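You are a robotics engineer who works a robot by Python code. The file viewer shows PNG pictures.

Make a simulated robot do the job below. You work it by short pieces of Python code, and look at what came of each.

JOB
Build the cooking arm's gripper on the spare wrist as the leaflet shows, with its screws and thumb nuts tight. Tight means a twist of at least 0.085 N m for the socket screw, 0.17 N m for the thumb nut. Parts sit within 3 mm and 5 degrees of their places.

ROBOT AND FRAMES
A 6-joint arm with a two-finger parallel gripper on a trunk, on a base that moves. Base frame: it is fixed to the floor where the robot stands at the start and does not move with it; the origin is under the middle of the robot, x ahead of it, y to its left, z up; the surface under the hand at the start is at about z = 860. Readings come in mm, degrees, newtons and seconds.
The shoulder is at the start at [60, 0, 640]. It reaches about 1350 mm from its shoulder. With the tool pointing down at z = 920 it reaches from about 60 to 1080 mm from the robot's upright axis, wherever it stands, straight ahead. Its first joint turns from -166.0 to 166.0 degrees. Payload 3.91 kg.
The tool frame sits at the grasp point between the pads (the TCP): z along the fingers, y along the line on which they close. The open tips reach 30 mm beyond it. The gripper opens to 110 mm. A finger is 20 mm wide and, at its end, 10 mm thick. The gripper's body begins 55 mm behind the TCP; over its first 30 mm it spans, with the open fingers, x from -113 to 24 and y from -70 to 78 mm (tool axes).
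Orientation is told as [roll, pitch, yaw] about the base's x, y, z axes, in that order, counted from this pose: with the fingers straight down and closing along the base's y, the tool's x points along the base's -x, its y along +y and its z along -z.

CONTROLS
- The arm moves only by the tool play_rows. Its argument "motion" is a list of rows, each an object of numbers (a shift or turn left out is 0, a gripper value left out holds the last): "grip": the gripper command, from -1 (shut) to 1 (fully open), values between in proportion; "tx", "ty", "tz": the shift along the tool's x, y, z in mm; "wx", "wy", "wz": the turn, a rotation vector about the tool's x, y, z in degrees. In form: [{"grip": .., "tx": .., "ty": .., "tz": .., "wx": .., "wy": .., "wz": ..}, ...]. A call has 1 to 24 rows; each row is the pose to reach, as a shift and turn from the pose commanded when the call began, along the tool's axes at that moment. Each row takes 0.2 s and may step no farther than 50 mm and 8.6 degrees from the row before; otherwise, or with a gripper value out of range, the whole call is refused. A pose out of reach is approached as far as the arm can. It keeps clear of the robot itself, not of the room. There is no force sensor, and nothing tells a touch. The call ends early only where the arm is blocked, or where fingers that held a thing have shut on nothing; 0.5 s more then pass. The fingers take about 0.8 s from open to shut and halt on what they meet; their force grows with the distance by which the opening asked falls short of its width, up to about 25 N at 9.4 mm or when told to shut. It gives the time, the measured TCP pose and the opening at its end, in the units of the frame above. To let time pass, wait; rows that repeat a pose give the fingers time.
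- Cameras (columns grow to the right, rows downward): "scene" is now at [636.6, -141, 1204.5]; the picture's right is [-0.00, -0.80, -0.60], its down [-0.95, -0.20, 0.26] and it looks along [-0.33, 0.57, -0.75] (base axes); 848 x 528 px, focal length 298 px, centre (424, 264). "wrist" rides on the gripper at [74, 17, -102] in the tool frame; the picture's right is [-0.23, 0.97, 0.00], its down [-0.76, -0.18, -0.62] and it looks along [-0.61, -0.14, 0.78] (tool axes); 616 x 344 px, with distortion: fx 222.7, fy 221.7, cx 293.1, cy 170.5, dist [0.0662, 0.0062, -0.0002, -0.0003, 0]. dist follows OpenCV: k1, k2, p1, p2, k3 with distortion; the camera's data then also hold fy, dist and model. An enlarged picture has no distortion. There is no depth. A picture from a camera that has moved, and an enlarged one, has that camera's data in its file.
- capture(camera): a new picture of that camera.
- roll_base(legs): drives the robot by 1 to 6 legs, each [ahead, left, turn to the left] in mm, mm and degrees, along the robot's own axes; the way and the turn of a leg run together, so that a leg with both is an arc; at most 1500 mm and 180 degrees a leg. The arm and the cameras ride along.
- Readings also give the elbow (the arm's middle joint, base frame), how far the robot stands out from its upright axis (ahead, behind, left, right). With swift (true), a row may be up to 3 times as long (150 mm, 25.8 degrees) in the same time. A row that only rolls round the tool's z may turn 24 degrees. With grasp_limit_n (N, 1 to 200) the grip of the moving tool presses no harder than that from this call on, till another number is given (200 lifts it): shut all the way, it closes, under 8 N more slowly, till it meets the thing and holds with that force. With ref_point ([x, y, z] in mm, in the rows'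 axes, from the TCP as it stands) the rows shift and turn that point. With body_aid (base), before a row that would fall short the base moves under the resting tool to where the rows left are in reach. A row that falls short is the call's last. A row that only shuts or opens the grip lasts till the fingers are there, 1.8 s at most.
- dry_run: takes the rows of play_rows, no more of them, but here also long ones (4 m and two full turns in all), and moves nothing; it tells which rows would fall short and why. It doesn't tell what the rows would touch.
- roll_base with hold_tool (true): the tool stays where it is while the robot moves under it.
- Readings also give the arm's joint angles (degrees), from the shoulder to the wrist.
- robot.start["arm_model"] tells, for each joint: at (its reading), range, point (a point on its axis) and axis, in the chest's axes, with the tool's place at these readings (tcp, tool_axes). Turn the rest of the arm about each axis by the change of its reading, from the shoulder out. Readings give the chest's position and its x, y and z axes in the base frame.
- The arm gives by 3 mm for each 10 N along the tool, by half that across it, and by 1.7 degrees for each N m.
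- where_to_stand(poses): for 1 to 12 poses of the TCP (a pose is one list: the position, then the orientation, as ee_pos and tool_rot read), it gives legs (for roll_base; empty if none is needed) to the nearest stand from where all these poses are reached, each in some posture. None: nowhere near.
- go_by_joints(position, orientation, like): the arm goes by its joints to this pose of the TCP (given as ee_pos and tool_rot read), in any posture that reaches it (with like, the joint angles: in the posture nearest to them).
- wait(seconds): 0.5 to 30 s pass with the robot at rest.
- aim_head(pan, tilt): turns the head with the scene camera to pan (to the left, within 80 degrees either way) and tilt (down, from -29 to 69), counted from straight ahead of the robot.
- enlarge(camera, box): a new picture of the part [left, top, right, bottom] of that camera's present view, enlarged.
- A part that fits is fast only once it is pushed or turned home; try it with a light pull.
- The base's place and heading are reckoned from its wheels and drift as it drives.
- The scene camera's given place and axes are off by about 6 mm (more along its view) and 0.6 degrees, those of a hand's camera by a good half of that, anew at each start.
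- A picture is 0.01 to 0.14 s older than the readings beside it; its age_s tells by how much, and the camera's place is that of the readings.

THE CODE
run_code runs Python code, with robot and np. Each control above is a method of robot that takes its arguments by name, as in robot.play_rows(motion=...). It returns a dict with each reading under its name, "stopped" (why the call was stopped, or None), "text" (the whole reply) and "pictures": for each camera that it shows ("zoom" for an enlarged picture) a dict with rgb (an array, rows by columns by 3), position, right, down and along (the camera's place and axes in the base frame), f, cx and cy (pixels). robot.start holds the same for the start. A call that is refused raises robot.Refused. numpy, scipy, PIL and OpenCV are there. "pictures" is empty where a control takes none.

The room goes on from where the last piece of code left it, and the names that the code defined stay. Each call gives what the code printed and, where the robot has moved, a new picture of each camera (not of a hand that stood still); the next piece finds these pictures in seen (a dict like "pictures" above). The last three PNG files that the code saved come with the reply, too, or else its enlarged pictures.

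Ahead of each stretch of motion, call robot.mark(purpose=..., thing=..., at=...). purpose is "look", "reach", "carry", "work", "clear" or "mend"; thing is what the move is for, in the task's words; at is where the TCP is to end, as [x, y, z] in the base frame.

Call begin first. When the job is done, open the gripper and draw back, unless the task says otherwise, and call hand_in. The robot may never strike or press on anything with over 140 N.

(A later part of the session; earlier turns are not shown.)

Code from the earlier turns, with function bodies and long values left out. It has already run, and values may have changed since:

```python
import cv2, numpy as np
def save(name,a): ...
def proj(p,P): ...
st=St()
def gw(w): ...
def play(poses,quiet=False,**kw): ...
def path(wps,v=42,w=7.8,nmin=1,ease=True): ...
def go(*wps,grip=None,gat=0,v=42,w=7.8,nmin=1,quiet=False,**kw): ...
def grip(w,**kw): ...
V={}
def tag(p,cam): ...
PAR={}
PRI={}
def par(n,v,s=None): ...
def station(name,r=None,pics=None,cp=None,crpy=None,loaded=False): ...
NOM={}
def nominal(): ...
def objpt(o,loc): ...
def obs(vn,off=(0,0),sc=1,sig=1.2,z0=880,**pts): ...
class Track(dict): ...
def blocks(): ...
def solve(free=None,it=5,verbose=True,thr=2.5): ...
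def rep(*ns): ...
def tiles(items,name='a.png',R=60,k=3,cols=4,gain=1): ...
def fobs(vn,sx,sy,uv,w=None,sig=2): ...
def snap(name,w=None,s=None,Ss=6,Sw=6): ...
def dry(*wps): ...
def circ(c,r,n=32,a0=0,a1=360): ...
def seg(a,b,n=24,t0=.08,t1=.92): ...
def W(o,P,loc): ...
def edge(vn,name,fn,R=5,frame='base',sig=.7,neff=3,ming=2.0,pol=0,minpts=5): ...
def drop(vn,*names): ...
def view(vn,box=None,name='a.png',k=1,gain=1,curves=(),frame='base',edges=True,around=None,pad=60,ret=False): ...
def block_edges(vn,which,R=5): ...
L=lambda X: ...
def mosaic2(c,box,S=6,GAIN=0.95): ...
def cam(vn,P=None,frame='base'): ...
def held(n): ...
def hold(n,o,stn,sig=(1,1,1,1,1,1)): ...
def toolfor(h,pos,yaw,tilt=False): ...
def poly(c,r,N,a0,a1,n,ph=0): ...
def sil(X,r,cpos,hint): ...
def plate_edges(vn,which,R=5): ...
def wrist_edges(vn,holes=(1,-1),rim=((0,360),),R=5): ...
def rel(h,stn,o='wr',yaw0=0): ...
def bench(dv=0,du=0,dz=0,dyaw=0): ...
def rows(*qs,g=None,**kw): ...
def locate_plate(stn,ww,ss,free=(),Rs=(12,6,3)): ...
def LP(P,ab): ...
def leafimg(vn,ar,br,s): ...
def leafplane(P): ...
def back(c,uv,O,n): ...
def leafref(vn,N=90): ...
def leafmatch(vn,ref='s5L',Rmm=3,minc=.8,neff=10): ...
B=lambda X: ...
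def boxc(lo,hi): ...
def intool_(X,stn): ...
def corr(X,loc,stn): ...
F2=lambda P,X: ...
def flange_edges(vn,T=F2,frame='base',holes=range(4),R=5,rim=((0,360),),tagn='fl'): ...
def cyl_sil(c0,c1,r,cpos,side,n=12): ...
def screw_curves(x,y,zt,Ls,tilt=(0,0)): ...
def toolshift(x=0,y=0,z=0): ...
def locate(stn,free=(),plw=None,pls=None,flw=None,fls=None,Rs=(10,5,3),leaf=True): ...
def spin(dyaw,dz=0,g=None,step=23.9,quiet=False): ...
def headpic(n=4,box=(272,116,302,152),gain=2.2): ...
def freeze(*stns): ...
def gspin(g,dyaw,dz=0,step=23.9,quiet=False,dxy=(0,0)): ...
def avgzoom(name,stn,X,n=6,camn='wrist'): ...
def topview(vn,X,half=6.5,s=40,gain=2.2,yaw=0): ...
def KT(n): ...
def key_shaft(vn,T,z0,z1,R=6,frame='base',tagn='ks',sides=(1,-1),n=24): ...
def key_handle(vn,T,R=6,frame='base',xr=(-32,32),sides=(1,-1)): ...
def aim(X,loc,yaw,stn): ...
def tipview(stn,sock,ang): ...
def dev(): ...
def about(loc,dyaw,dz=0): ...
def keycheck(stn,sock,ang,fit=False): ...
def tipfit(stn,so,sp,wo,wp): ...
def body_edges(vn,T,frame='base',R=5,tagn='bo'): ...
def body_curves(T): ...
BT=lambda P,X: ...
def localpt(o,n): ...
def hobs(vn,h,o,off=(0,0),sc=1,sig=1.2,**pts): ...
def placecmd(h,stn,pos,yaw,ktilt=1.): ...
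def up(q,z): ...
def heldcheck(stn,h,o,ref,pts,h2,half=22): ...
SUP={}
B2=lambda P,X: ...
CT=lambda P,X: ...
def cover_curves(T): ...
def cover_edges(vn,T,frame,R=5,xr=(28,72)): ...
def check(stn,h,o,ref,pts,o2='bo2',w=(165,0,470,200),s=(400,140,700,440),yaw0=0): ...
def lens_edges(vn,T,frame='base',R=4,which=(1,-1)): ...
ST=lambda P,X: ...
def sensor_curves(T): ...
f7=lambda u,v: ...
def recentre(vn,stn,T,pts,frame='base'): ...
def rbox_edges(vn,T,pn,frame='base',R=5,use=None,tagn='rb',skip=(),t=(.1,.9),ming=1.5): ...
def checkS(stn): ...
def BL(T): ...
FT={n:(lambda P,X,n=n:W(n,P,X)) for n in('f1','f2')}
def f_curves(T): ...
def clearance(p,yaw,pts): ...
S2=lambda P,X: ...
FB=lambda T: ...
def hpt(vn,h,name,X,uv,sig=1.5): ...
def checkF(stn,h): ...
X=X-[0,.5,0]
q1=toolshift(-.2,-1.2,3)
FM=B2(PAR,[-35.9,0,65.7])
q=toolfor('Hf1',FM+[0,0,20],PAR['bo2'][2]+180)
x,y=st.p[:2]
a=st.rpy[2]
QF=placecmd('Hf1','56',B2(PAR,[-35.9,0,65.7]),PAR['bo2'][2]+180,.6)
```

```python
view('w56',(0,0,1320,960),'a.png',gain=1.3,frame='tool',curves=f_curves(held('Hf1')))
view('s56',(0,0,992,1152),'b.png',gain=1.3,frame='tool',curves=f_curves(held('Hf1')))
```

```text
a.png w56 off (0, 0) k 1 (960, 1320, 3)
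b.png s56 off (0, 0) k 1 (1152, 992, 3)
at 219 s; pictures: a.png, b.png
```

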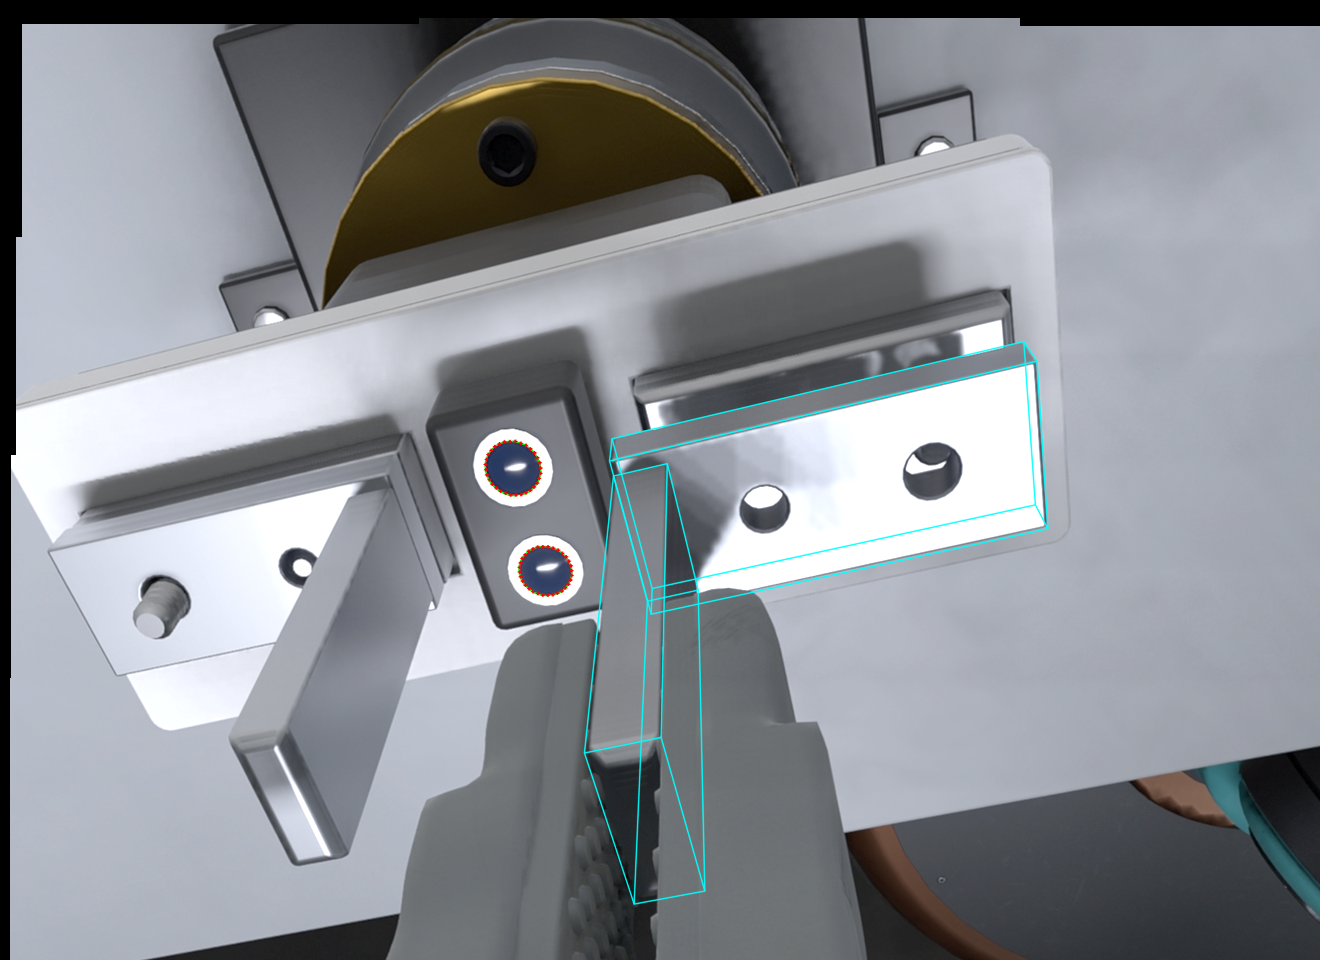

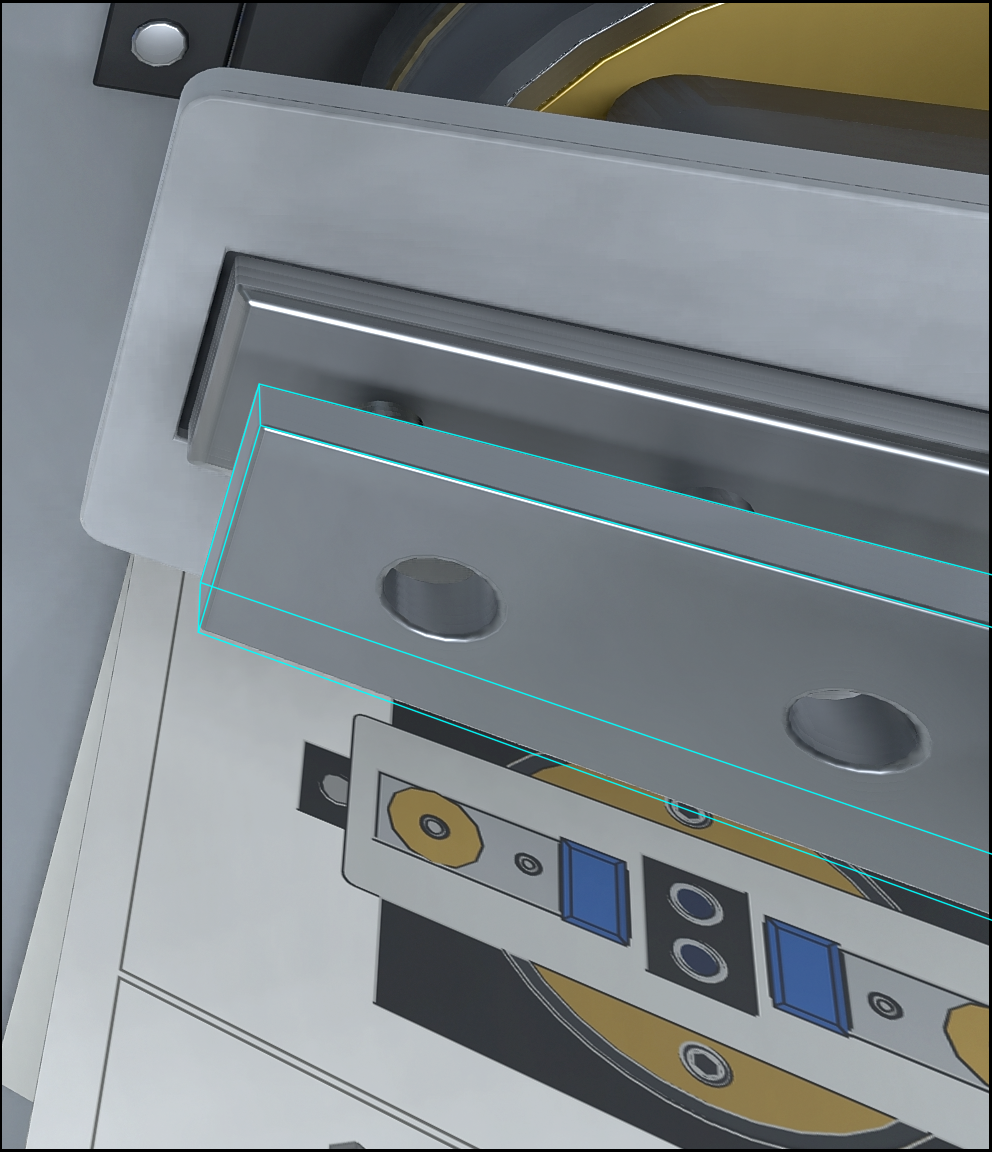

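```python
freeze('56')
robot.mark(purpose='carry',thing='finger',at=[float(x) for x in QF[:3]])
rows(*[up(QF,z) for z in (17.8,17,15.5,13,10,7.5,5,2,-1,-2.5,-2.5)])
print(dev())
checkF('57','Hf1')
```

```text
t 221.1 pos [393.4, 369.2, 1096.9] rot [-0.1, 0.4, -169.0] w 5.9 j6 -143.0 | cmd [ 393.42  368.21 1095.71] [  0.08   0.01 190.93] d [-0.02  0.99  1.19] 
[ 0.    0.61  1.2   0.19 -0.26  0.1 ]
station 57 [ 0.06  0.66  1.18  0.19 -0.26  0.1 ]
numpy/_core/fromnumeric.py:3860: RuntimeWarning: Mean of empty slice.
  return _methods._mean(a, axis=axis, dtype=dtype,
numpy/_core/_methods.py:144: RuntimeWarning: invalid value encountered in scalar divide
  ret = ret.dtype.type(ret / rcount)
rms nan bad: []
S57 [ 0.06  0.66  1.18  0.19 -0.26  0.1 ] +- [0.35 0.35 0.35 0.07 0.07 0.07]
rel (v,u,z) [-36.38   0.19 158.33] rot [   0.17   -0.44 -179.89]
a.png w57 off (600, 0) k 1 (960, 720, 3)
at 221 s; pictures: scene, wrist, a.png
```

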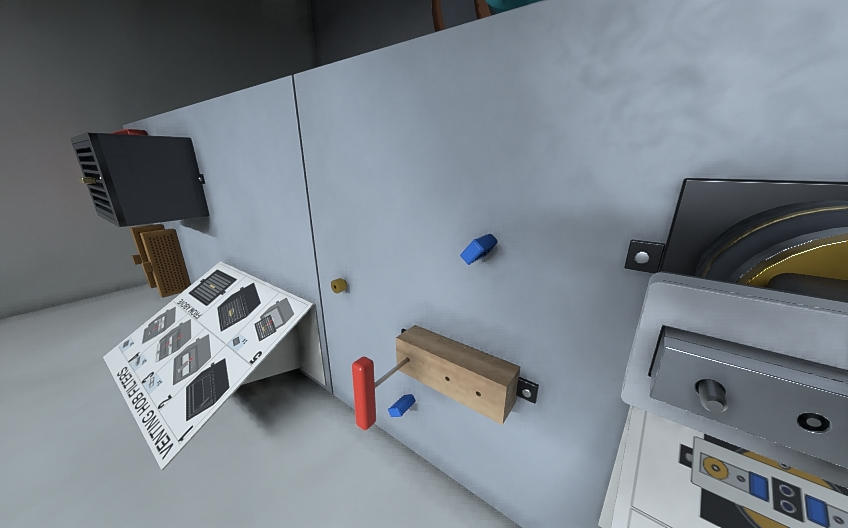

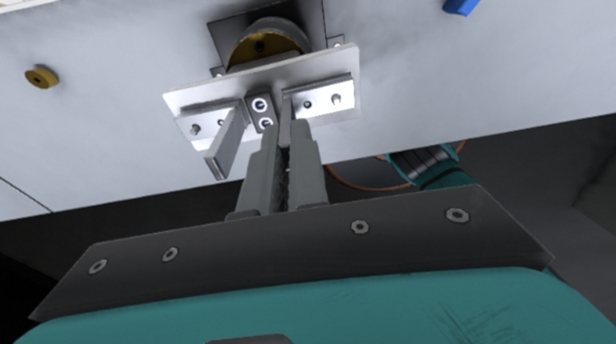

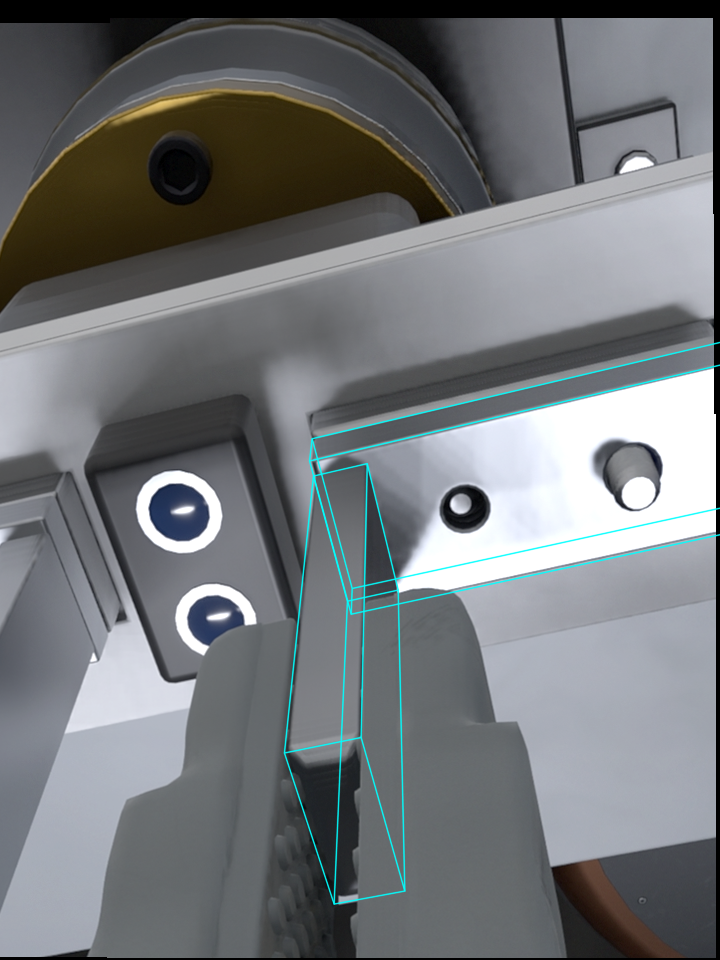

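```python
for nm,c,box in (('s57n','scene',(300,250,380,320)),('s57p2','scene',(440,210,520,290)),('s57p1','scene',(365,375,440,440)),('w57n','wrist',(5,45,85,110))):
    V[nm]=tag(mosaic2(c,box,6),c); V[nm]['stn']='57'; print(nm,V[nm]['rgb'].shape)
print(list(V.keys()))
def vis(X,minpx=0):
    out=[]
    for vn in V:
        try:
            c=cam(vn); d=(np.array(X)-c['position'])@np.array(c['along']) 
            uv=proj(c,np.array(X)); H_,W_=c['rgb'].shape[:2]
            if d>0 and 20<uv[0]<W_-20 and 20<uv[1]<H_-20 and c['rgb'][int(uv[1]),int(uv[0])].sum()>0:
                s=np.linalg.norm(proj(c,np.array(X)+np.array(c['right']))-uv); out.append((round(s,1),vn))
        except Exception as e: print(vn,e)
    return sorted(out)[::-1]
for n,X in (('nut1',PAR['Xnut1']),('nut2',PAR['Xnut2']),('pad2',[443.7,181.3,890]),('pad1',[727.3,120.6,890])): print(n,vis(X))
```

```text
s57n (528, 848, 3)
s57p2 (528, 847, 3)
s57p1 (528, 848, 3)
w57n (390, 616, 3)
['s0', 's0f', 'w0', 's1', 'w1', 'w2', 's2', 'w3', 's3', 's3b', 'w4', 's4', 'w4b', 'w5', 's5', 's5L', 'w6', 's6', 'w7', 's7', 'w8', 'w9', 's9', 'w9b', 'w10', 's10', 'w11', 's11', 'w12', 's12', 'w13', 's13', 'w14', 's14', 'w15', 'w16', 's16', 'w17', 's17', 'w18', 's18', 'w19', 's19', 's19L', 'w20', 's20', 'hp20', 'hm20', 'w21', 's21', 'w21b', 'w22', 'w23', 's23', 's23b', 'w23b', 's23c', 'w24', 's24', 's24L', 'w25', 's25', 's25L', 'w26', 's26', 's26L', 'w27', 's27', 's27L', 'w28', 's28', 's28L', 'hp28', 'w29', 's29', 's29L', 'w30', 's30', 's30L', 'w31', 's31', 'w32', 's32', 'w33', 's33', 'w34', 's34', 'w35', 's35', 'w36', 's36', 'w37', 'w38', 's38', 'w39', 's39', 'w40', 's40', 'w41', 's41', 'w42', 's42', 'w43', 's43', 'z43', 'w44', 's44', 'w45', 'w46', 's46', 'w47', 's47', 'w48', 's48', 'w49', 's49', 'w50', 's50', 'w51', 'w52',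 's52', 'w53', 'w54', 's54', 'w56', 's56', 's56L', 'w57', 's57n', 's57p2', 's57p1', 'w57n']
nut1 [(np.float64(7.0), 's31'), (np.float64(6.7), 'w21b'), (np.float64(5.8), 's0'), (np.float64(4.0), 'w0'), (np.float64(3.7), 'w4b'), (np.float64(3.7), 's57n'), (np.float64(3.6), 'w1'), (np.float64(3.3), 'w23b'), (np.float64(3.3), 'w2')]
nut2 [(np.float64(5.0), 's23c'), (np.float64(4.2), 'w57n'), (np.float64(3.2), 's1'), (np.float64(2.5), 's29L'), (np.float64(2.5), 's28L'), (np.float64(2.5), 's23'), (np.float64(2.2), 's0')]
pad2 [(np.float64(8.7), 's1'), (np.float64(7.3), 's7'), (np.float64(6.1), 's57p2'), (np.float64(5.1), 'w2'), (np.float64(4.8), 's9'), (np.float64(4.5), 'w23b'), (np.float64(4.1), 'w4'), (np.float64(3.8), 's0')]
pad1 [(np.float64(20.5), 's3b'), (np.float64(8.2), 'w3'), (np.float64(6.0), 'w4b'), (np.float64(5.3), 's2'), (np.float64(5.1), 's0'), (np.float64(4.8), 'w22'), (np.float64(4.8), 'w21'), (np.float64(4.6), 'w2'), (np.float64(4.1), 's31'), (np.float64(4.0), 's57p1'), (np.float64(3.5), 'w0'), (np.float64(3.4), 'w1'), (np.float64(1.9), 's56L')]
at 221 s; pictures: 1822_zoom.png, 1824_zoom.png, 1825_zoom.png
```

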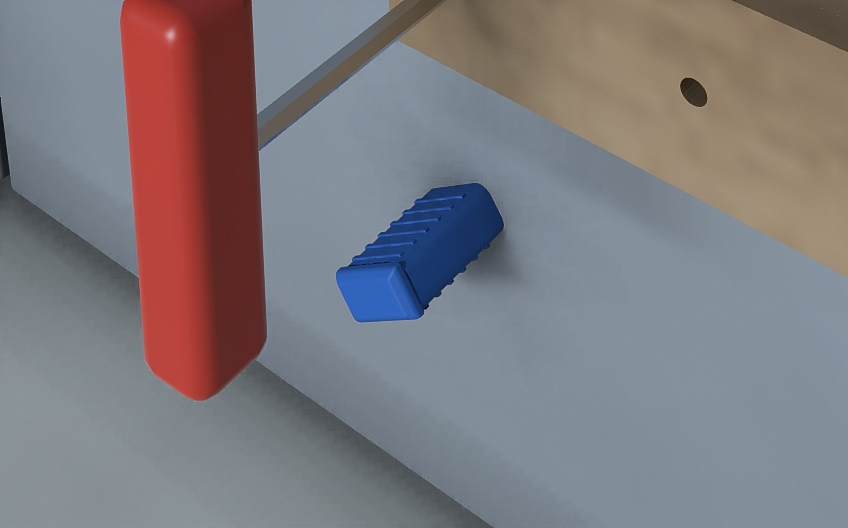

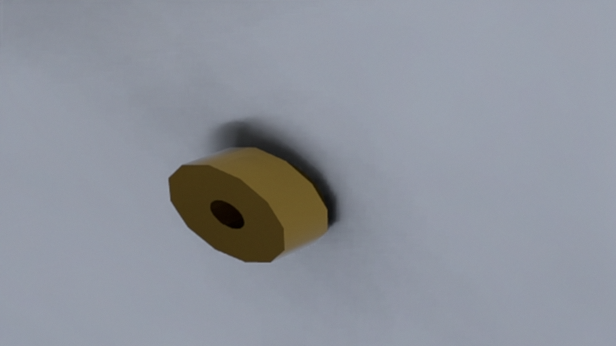

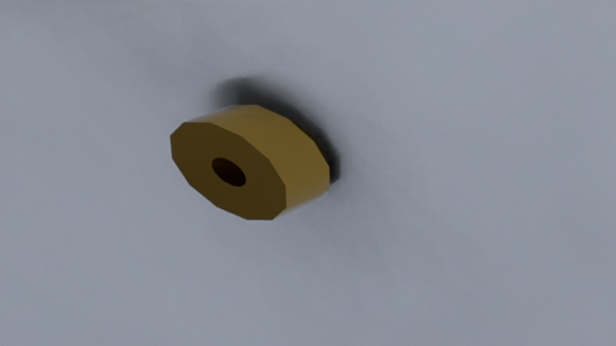

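```python
T=[]
for vn,X in (('s31',PAR['Xnut1']),('w21b',PAR['Xnut1']),('s0',PAR['Xnut1']),('s57n',PAR['Xnut1']),('s23c',PAR['Xnut2']),('w57n',PAR['Xnut2']),('s1',PAR['Xnut2']),('s0',PAR['Xnut2'])):
    c=cam(vn); uv=proj(c,X-[0,0,8]); s=np.linalg.norm(proj(c,X+c['right'])-proj(c,X)); R=int(24*s)
    im=cv2.getRectSubPix(c['rgb'],(2*R,2*R),(float(uv[0]),float(uv[1]))); im=(255*(im/255.)**(1/1.4)).astype(np.uint8)
    im=cv2.resize(im,(400,400),interpolation=cv2.INTER_CUBIC); cv2.putText(im,vn,(3,14),0,.5,(255,255,0),1); T.append(im)
save('a.png',np.vstack([np.hstack(T[:4]),np.hstack(T[4:])]))
print(PAR['fing'],PAR['fo'],SUP)
```

```text
[ 9.7   0.84 29.94  0.   -0.15] [-8.55 10.44 28.73] {180: 120, 168: 127, 100: 103, 10: 99, 40: 99, 310: 57, 58: 74, 328: 74, 101: 97, 11: 98, 281: 64, 191: 120, 34: 99, 304: 61, 62: 80, 332: 78, 109: 115, 19: 97, 69: 71, 339: 86, 39: 100, 309: 59, 67: 74, 337: 84, 114: 119, 24: 95, 74: 67, 344: 88, 192: 121, 102: 99, 163: 130, 72: 58, 154: 130, 64: 69, 148: 131, 172: 127, 82: 67, 95: 93, 90: 89, 0: 98, 149: 128}
at 221 s; pictures: a.png
```

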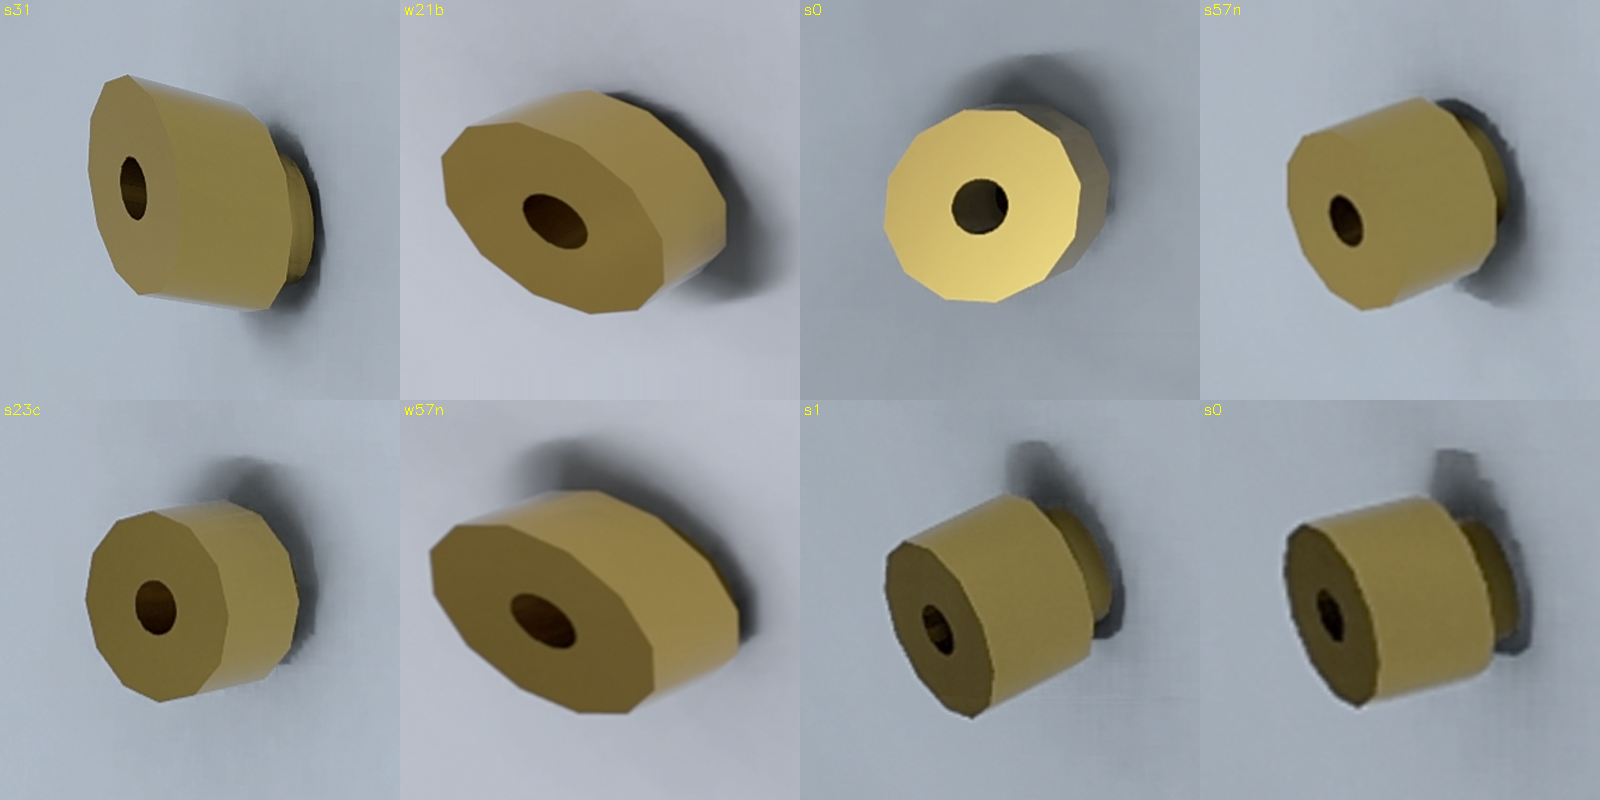

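```python
par('nd',[11.4,18,5,7,3.3],[1,1,2,2,1])
def nut_edges(vn,T,frame='base',R=5,top=True,bot=True,hole=True,col=False,span=70,arc=None):
    cp=cam(vn,frame=frame)['position']; O=T(PAR,[0,0,0]); Rm=np.array([T(PAR,e)-O for e in np.eye(3)]).T; cl=Rm.T@(cp-O); az=np.degrees(np.arctan2(cl[1],cl[0])); n=[]
    a0,a1=(0,360) if arc is None else (az+arc[0],az+arc[1])
    if top: n.append(edge(vn,'ntop',lambda P:T(P,poly([0,0,P['nd'][1]],P['nd'][0],12,a0+2.5,a1+2.5,72)),R,frame,neff=10))
    if bot: n.append(edge(vn,'nbot',lambda P:T(P,poly([0,0,P['nd'][2]],P['nd'][0],12,az-span,az+span,30)),R,frame))
    if hole: n.append(edge(vn,'nhole',lambda P:T(P,circ([0,0,P['nd'][1]],P['nd'][4],24)),R,frame))
    if col: n.append(edge(vn,'ncol',lambda P:T(P,circ([0,0,0],P['nd'][3],16,az-55,az+55)),R,frame))
    return n
def n_curves(T): return [T(PAR,poly([0,0,z],PAR['nd'][0],12,0,390,13)) for z in PAR['nd'][1:3]]+[T(PAR,circ([0,0,0],PAR['nd'][3],25,0,375)),T(PAR,circ([0,0,PAR['nd'][1]],PAR['nd'][4],25,0,375))]
def tv(vn,X,half=15,s=14):
    g=np.arange(half,-half,-1/s); A_,B_=np.meshgrid(g,g,indexing='ij'); uv=proj(cam(vn),np.array(X)+np.stack([A_,B_,0*A_],-1)).astype(np.float32)
    return cv2.remap(V[vn]['rgb'],uv[...,0],uv[...,1],cv2.INTER_CUBIC)
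T=[tv('s0',PAR['Xnut1']),tv('w21b',PAR['Xnut1']),tv('s23c',PAR['Xnut2']),tv('w57n',PAR['Xnut2'])]
for t in T: cv2.drawMarker(t,(210,210),(255,0,0),cv2.MARKER_CROSS,400,1)
save('a.png',np.hstack(T))
```

```text
at 221 s; pictures: a.png
```

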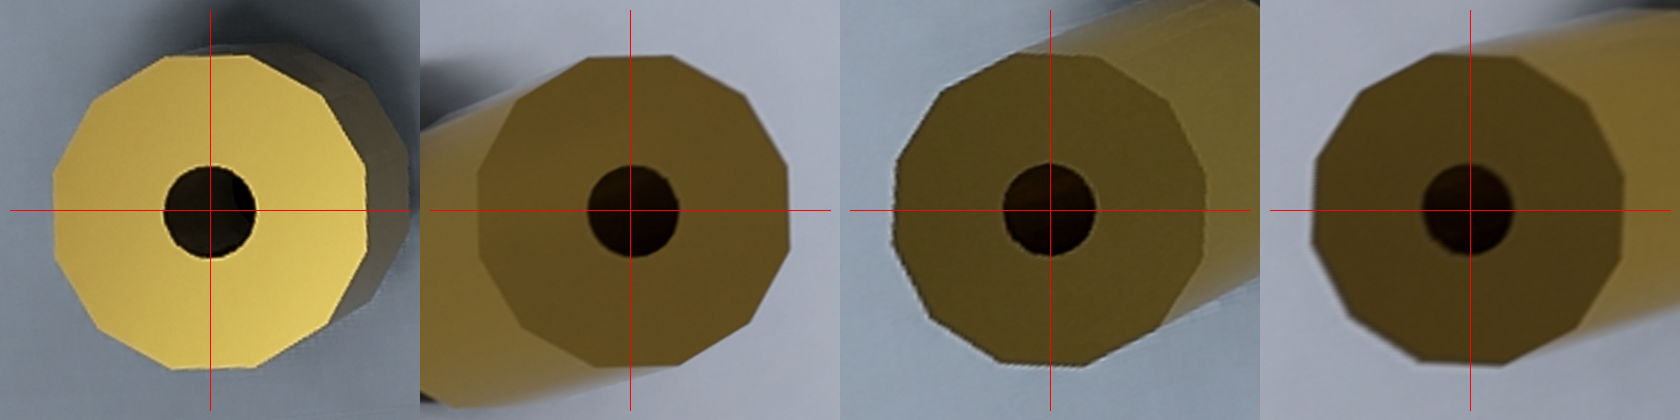

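```python
def nut_edges(vn,T,frame='base',R=5,top=True,bot=True,hole=True,col=False,span=70,arc=None):
    cp=cam(vn,frame=frame)['position']; O=T(PAR,[0,0,0]); Rm=np.array([T(PAR,e)-O for e in np.eye(3)]).T; cl=Rm.T@(cp-O); az=np.degrees(np.arctan2(cl[1],cl[0])); n=[]
    a0,a1=(0,360) if arc is None else (az+arc[0],az+arc[1])
    if top: n.append(edge(vn,'ntop',lambda P:T(P,poly([0,0,P['nd'][1]],P['nd'][0],12,a0+2.5,a1+2.5,72,15)),R,frame,neff=10))
    if bot: n.append(edge(vn,'nbot',lambda P:T(P,poly([0,0,P['nd'][2]],P['nd'][0],12,az-span,az+span,30,15)),R,frame))
    if hole: n.append(edge(vn,'nhole',lambda P:T(P,circ([0,0,P['nd'][1]],P['nd'][4],24)),R,frame))
    if col: n.append(edge(vn,'ncol',lambda P:T(P,circ([0,0,0],P['nd'][3],16,az-55,az+55)),R,frame))
    return n
def n_curves(T): return [T(PAR,poly([0,0,z],PAR['nd'][0],12,15,405,13,15)) for z in PAR['nd'][1:3]]+[T(PAR,circ([0,0,0],PAR['nd'][3],25,0,375)),T(PAR,circ([0,0,PAR['nd'][1]],PAR['nd'][4],25,0,375))]
par('n1',[594.3,-43.2,1],[5,5,10]); par('n2',[374.9,698.3,-3],[5,5,10])
N1=lambda P,X:W('n1',P,X); N2=lambda P,X:W('n2',P,X)
for R in (8,4,3):
    for vn in ('s31','w21b','s0','s57n'): nut_edges(vn,N1,R=R,bot=vn!='s0',col=vn=='s31')
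    for vn in ('s23c','w57n','s1'): nut_edges(vn,N2,R=R,col=vn=='s1')
    solve(['n1','n2','nd'])
for n in ('n1','n2','nd'): rep(n)
T=[cv2.resize(view(vn,around=N(PAR,[0,0,9]),pad=p,curves=n_curves(N),gain=1.3,k=2,ret=True),(500,500)) for vn,N,p in (('s31',N1,170),('w21b',N1,170),('s1',N2,80))]
save('a.png',np.hstack(T))
T=[]
for vn,X in [(v,[443.7,181.3,878]) for v in ('s1','s7','s57p2','w2')]+[(v,[727.3,120.6,878]) for v in ('s3b','w3','w4b','s2')]:
    X=np.array(X); c=cam(vn); uv=proj(c,X); s=np.linalg.norm(proj(c,X+c['right'])-proj(c,X)); R=int(36*s)
    im=cv2.getRectSubPix(c['rgb'],(2*R,2*R),(float(uv[0]),float(uv[1]))); im=(255*(im/255.)**(1/1.4)).astype(np.uint8)
    im=cv2.resize(im,(400,400),interpolation=cv2.INTER_CUBIC); cv2.putText(im,vn,(3,14),0,.5,(255,255,0),1); T.append(im)
save('b.png',np.vstack([np.hstack(T[:4]),np.hstack(T[4:])]))
```

```text
rms 2.14 bad: [(('e', 's1', 'ncol'), np.float64(6.9))]
rms 1.12 bad: []
rms 1.11 bad: []
n1 [594.19 -43.23   1.01] +- [0.03 0.03 1.15]
n2 [374.93 698.46  -2.64] +- [0.04 0.05 1.58]
nd [11.48 17.89  4.69  7.9   3.22] +- [0.02 0.03 0.06 0.1  0.03]
at 221 s; pictures: a.png, b.png
```

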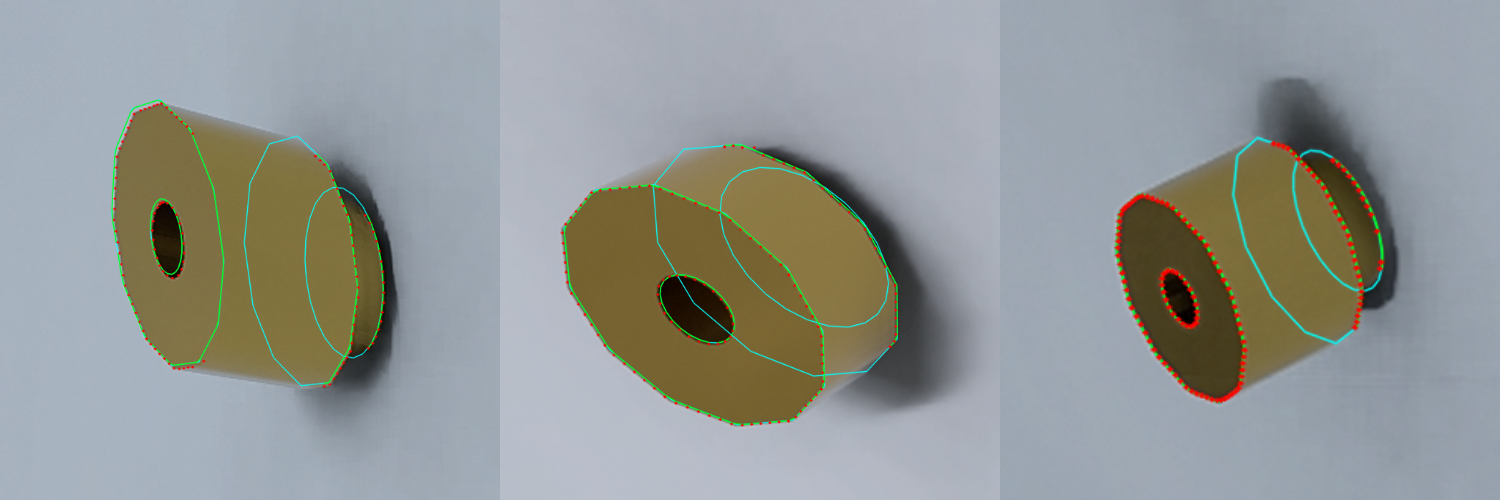

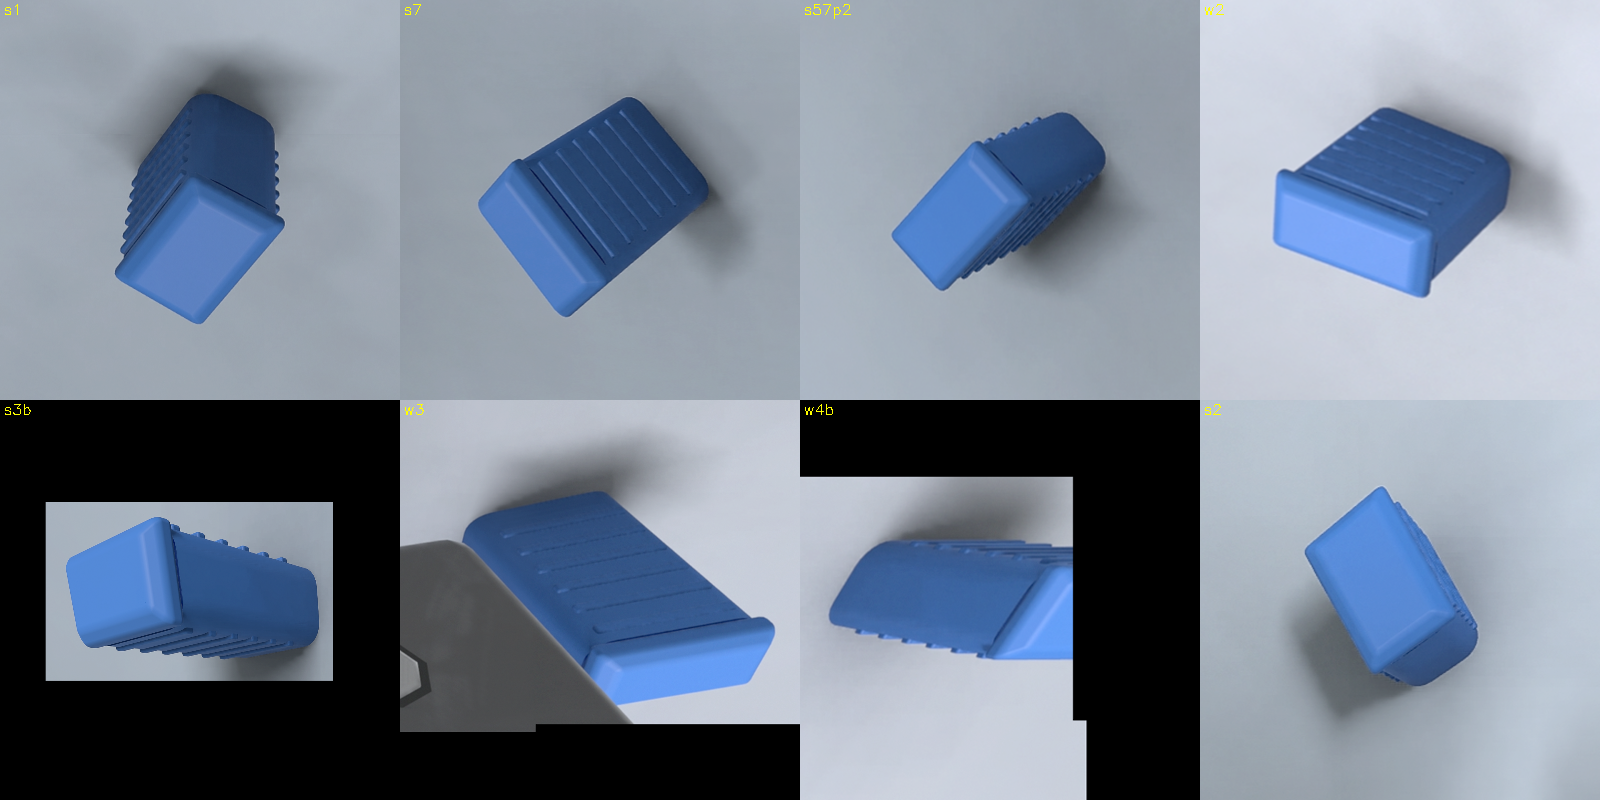

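```python
print(NOM['scene']); print(NOM['wrist'])
print(robot.start['text'][:1500])
print(robot.start['arm_model'])
print(st.last['text'])
```

```text
(array([-77.6 ,  59.35, -51.28]), array([[ 0.  ,  0.95,  0.33],
       [-0.8 , -0.2 ,  0.57],
       [ 0.6 , -0.26,  0.75]]))
(array([  73.75,   16.93, -101.15]), array([[-0.23, -0.76, -0.61],
       [ 0.97, -0.18, -0.14],
       [ 0.  , -0.62,  0.78]]))
t: 0.0
ee_pos: [558.4, -200.7, 1154.7]
tool_rot: [0.0, 0.0, 0.0]
grip_width: 109.9
joint angles: [21.9, -4.5, 0.0, 86.0, 0.0, 98.3, -21.9]
elbow: [61.3, 2.6, 1233.4]
robot x, y, heading: [3.4, -1.9, -0.2]
stands out: [676.0, 305.0, 305.0, 305.0]
chest position: [61.1, -0.2, 640.0]
chest axes: [[1.0, 0.0, -0.0025], [0.0, 1.0, 0.0006], [0.0025, -0.0006, 1.0]]
head pan, tilt: [37.1, 19.0]
{'at': [21.94, -4.46, 0.0, 86.05, 0.02, 98.3, -21.94], 'range': [[-164.0, 164.0], [-84.0, 118.0], [0.0, 0.0], [2.0, 147.0], [-164.0, 164.0], [-115.0, 115.0], [-172.0, 172.0]], 'point': [[-1.2, 0.3, -149.3], [-1.6, 0.4, 0.7], [-14.8, 5.7, 177.9], [-3.0, 0.7, 595.3], [151.2, -61.4, 667.0], [492.5, -198.9, 722.4], [492.8, -199.0, 652.4]], 'axis': [[0.0025, -0.0006, -1.0], [0.3736, 0.9276, 0.0004], [0.0, 0.0, 0.0], [0.3736, 0.9276, 0.0004], [0.9172, -0.3695, 0.1488], [0.3736, 0.9276, 0.0007], [0.0044, -0.0011, -1.0]], 'slides': [False, False, False, False, False, False, False], 'tcp': [493.4, -199.1, 517.4], 'tool_axes': [[-1.0, -0.0001, -0.0044], [-0.0001, 1.0, -0.0011], [0.0044, -0.0011, -1.0]]}
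t: 221.1
ee_pos: [393.4, 369.2, 1096.9]
tool_rot: [-0.1, 0.4, -169.0]
grip_width: 5.9
joint angles: [-48.0, -9.4, 0.0, 96.8, -0.2, 92.2, -143.0]
elbow: [27.2, -39.8, 1233.2]
joints allow a turn about the tool's z of: [310.0, -30.0]
robot x, y, heading: [3.4, -1.9, -0.2]
stands out: [494.0, 305.0, 428.0, 305.0]
chest position: [61.6, 0.3, 639.0]
chest axes: [[1.0, 0.0, -0.0018], [0.0, 1.0, -0.001], [0.0018, 0.001, 1.0]]
head pan, tilt: [37.1, 19.0]
at 221 s; pictures: none, as the robot has not moved
```

```python
V['w57f']=tag(mosaic2('wrist',(210,100,350,240),6),'wrist'); V['w57f']['stn']='57'
cv=[]
for s in (1,-1):
    for z in (29.9,15,1.2): cv.append(np.array([[10,s*2.95,z],[10,s*13.4,z],[-10,s*13.4,z]]))
    for z in (0,-10,-20,-30,-40): cv.append(np.array([[10,s*2.95,z],[10,s*17.95,z],[-10,s*17.95,z]]))
view('w57f',None,'a.png',k=1.3,gain=1.5,frame='tool',curves=cv)
```

```text
a.png w57f off (0, 0) k 1.3 (1092, 1092, 3)
at 221 s; pictures: a.png
```

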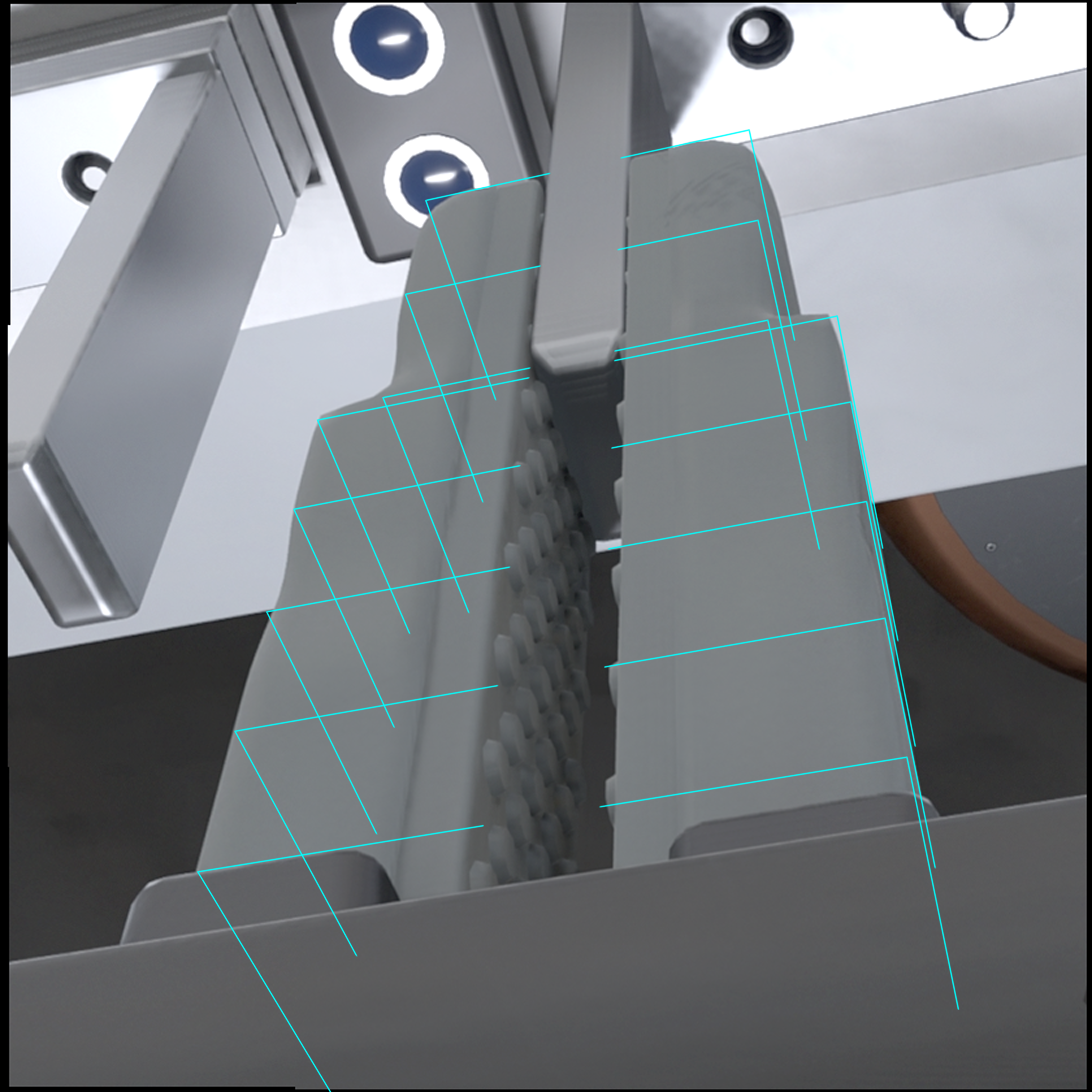

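```python
x,y=st.p[:2]
WP=[[x,y+.6,1130,191],[391,402,1144,193],[384,540,1118,200],[377,670,1015,206],[374.9,698.5,955,207.4],[374.9,698.5,920,207.4]]
for q in path(WP,42,7.8,1): print(q)
print(dry(*WP))
```

```text
[ 393.42  368.37 1116.6     0.02    0.    190.95]
[ 391.97  388.09 1141.83    0.      0.    192.19]
[ 389.42  429.51 1142.39    0.      0.    194.5 ]
[ 387.35  470.72 1135.94    0.      0.    196.61]
[ 385.43  511.34 1126.42    0.      0.    198.61]
[ 383.42  551.13 1113.93    0.      0.    200.53]
[ 381.54  587.84 1094.22    0.      0.    202.24]
[ 379.82  620.94 1068.86    0.      0.    203.74]
[ 378.2   650.54 1039.46    0.      0.    205.09]
[ 376.59  675.97 1006.41    0.      0.    206.29]
[375.11 695.8  969.82   0.     0.   207.27]
[374.9  698.5  936.71   0.     0.   207.4 ]
[374.9 698.5 920.    0.    0.  207.4]
every row is in reach
at 221 s; pictures: scene, wrist
```

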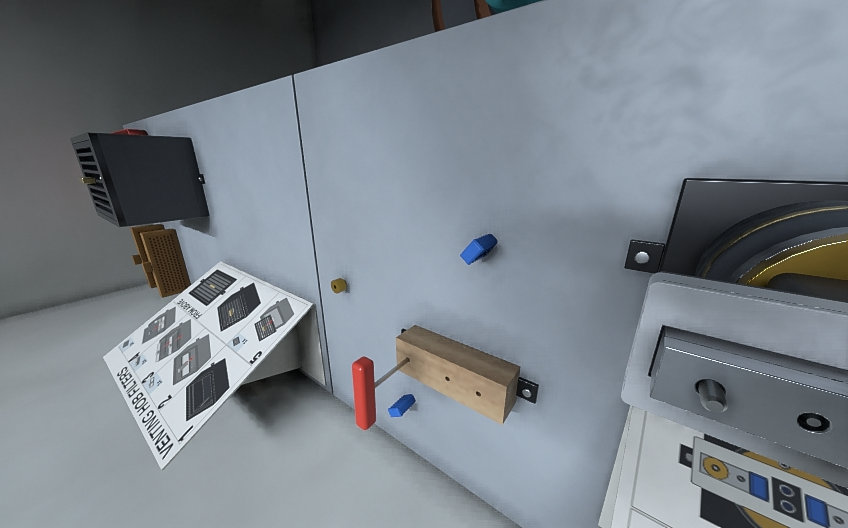

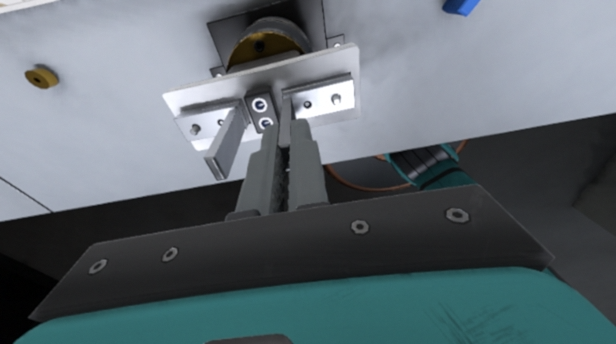

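```python
x,y=st.p[:2]
robot.mark(purpose='clear',thing='finger',at=[float(x),float(y),1136.])
play([(st.p,st.rpy,gw(32)),(np.array([x,y,1114.]),st.rpy,None),(np.array([x,y,1136.]),st.rpy,None)])
robot.mark(purpose='reach',thing='thumb nut',at=[374.9,698.5,897.])
go([389,425,1146,194],[384,540,1118,200],[377,670,1015,206],[374.9,698.5,955,207.4],[374.9,698.5,918,207.4])
snap('58',w=(200,40,360,170))
view('w58',None,'a.png',gain=1.3,curves=n_curves(N2))
```

```text
t 222.4 pos [392.2, 369.1, 1135.4] rot [-0.2, 0.0, -169.0] w 32.0 j6 -143.0 | cmd [ 393.42  368.21 1136.  ] [  0.08   0.01 190.93] d [-1.22  0.89 -0.6 ] 
t 225.6 pos [373.7, 699.5, 917.1] rot [0.1, -0.1, -152.5] w 32.0 j6 -141.5 | cmd [374.9 698.5 918. ] [  0.    0.  207.4] d [-1.2  1.  -0.9] 
station 58 [-1.04  0.83 -1.2  -0.15 -0.01  0.05]
a.png w58 off (0, 0) k 1 (780, 960, 3)
at 226 s; pictures: scene, wrist, a.png
```

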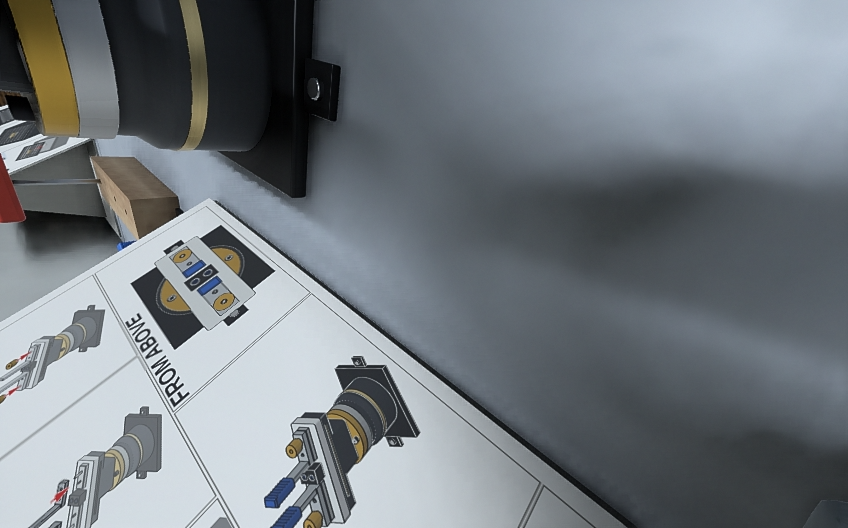

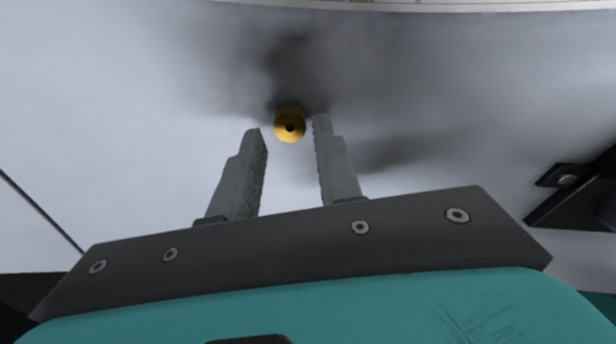

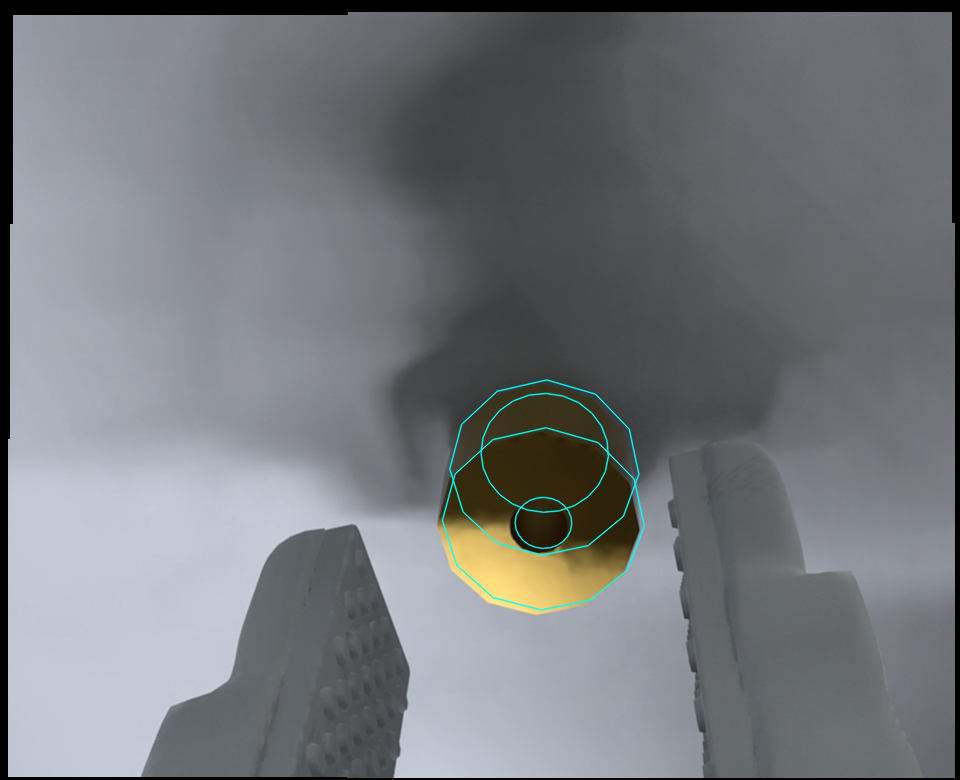

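```python
V['s58']=tag(mosaic2('scene',(60,40,440,520),3),'scene'); V['s58']['stn']='58'
print(leafmatch('s58')); solve(['S58']); rep('S58')
for R in (8,4,3): nut_edges('w58',N2,R=R,bot=False); solve(['S58','n2'])
rep('S58'); rep('n2'); print(intool_(N2(PAR,[0,0,17.9]),'58'))
view('w58',around=N2(PAR,[0,0,10]),pad=160,k=2.5,gain=1.6)
Q=aim(N2(PAR,[0,0,17.9]),[0,0,19],210+PAR['n2'][2],'58'); print(Q)
```

```text
52
rms 0.29 bad: []
S58 [-0.83  0.44 -1.74 -0.14  0.06  0.03] +- [0.18 0.08 0.15 0.02 0.05 0.03]
rms 0.44 bad: []
rms 0.45 bad: []
rms 0.45 bad: []
S58 [-0.71  0.38 -1.91 -0.15  0.02  0.03] +- [0.07 0.05 0.09 0.02 0.04 0.02]
n2 [374.92 698.48  -2.77] +- [0.04 0.04 1.07]
[ 0.53  0.61 38.21]
a.png w58 off (370, 330) k 2.5 (812, 820, 3)
[375.64 698.15 898.79   0.     0.   207.23]
at 226 s; pictures: a.png
```

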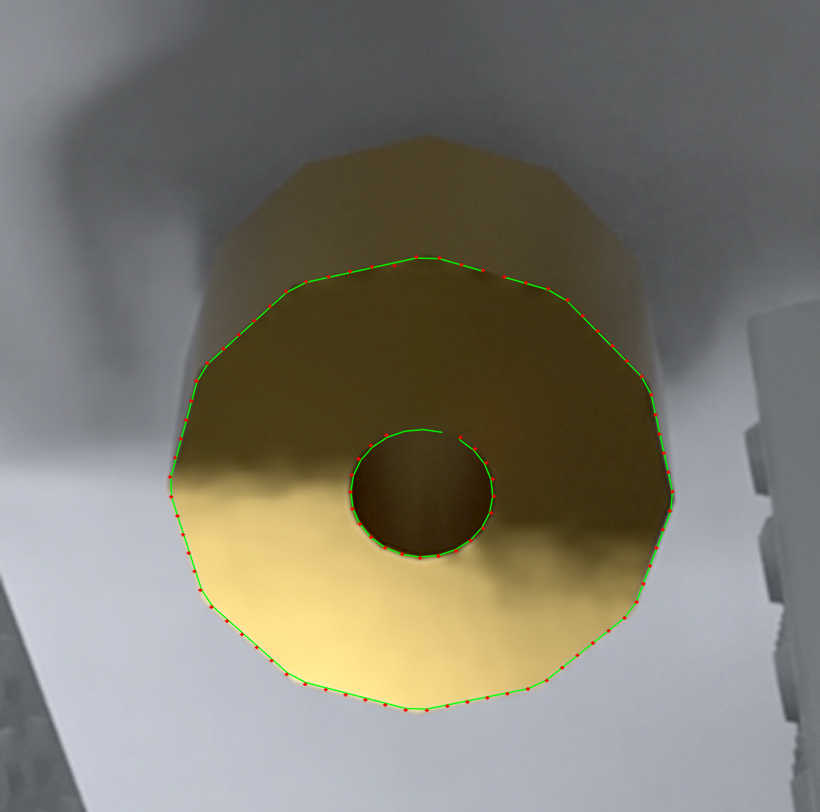

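```python
freeze('58')
rows(up(Q,6),Q,Q)
grip(0)
snap('59',w=(230,70,350,190))
hold('Hn2','n2','59',(1,1,1,2,2,4))
Tn=held('Hn2')
print(PAR['Hn2'])
for R in (8,4,3): nut_edges('w59',Tn,'tool',R=R,span=50); solve(['Hn2'])
rep('Hn2'); print(Tn(PAR,[0,0,17.9]))
view('w59',None,k=1.3,gain=1.6,frame='tool')
```

```text
t 226.3 pos [375.5, 698.5, 896.9] rot [0.1, -0.1, -152.5] w 32.0 j6 -141.6 | cmd [375.64 698.15 898.79] [  0.     0.   207.23] d [-0.14  0.35 -1.89] 
t 226.9 pos [375.7, 698.1, 896.9] rot [0.1, -0.2, -152.5] w 21.3 j6 -141.6 | cmd [375.64 698.15 898.79] [  0.     0.   207.23] d [ 0.06 -0.05 -1.89] 
station 59 [ 0.43  0.33 -1.72 -0.18  0.12  0.24]
[-0.9  -0.59 37.09  0.    0.    0.  ]
rms 2.46 bad: []
rms 0.98 bad: []
rms 1.01 bad: []
Hn2 [-0.84 -0.17 37.05  0.12 -0.15 -1.15] +- [0.17 0.13 0.24 0.44 0.29 1.21]
[-0.85 -0.09 19.15]
a.png w59 off (0, 0) k 1.3 (936, 936, 3)
at 227 s; pictures: scene, wrist, a.png
```

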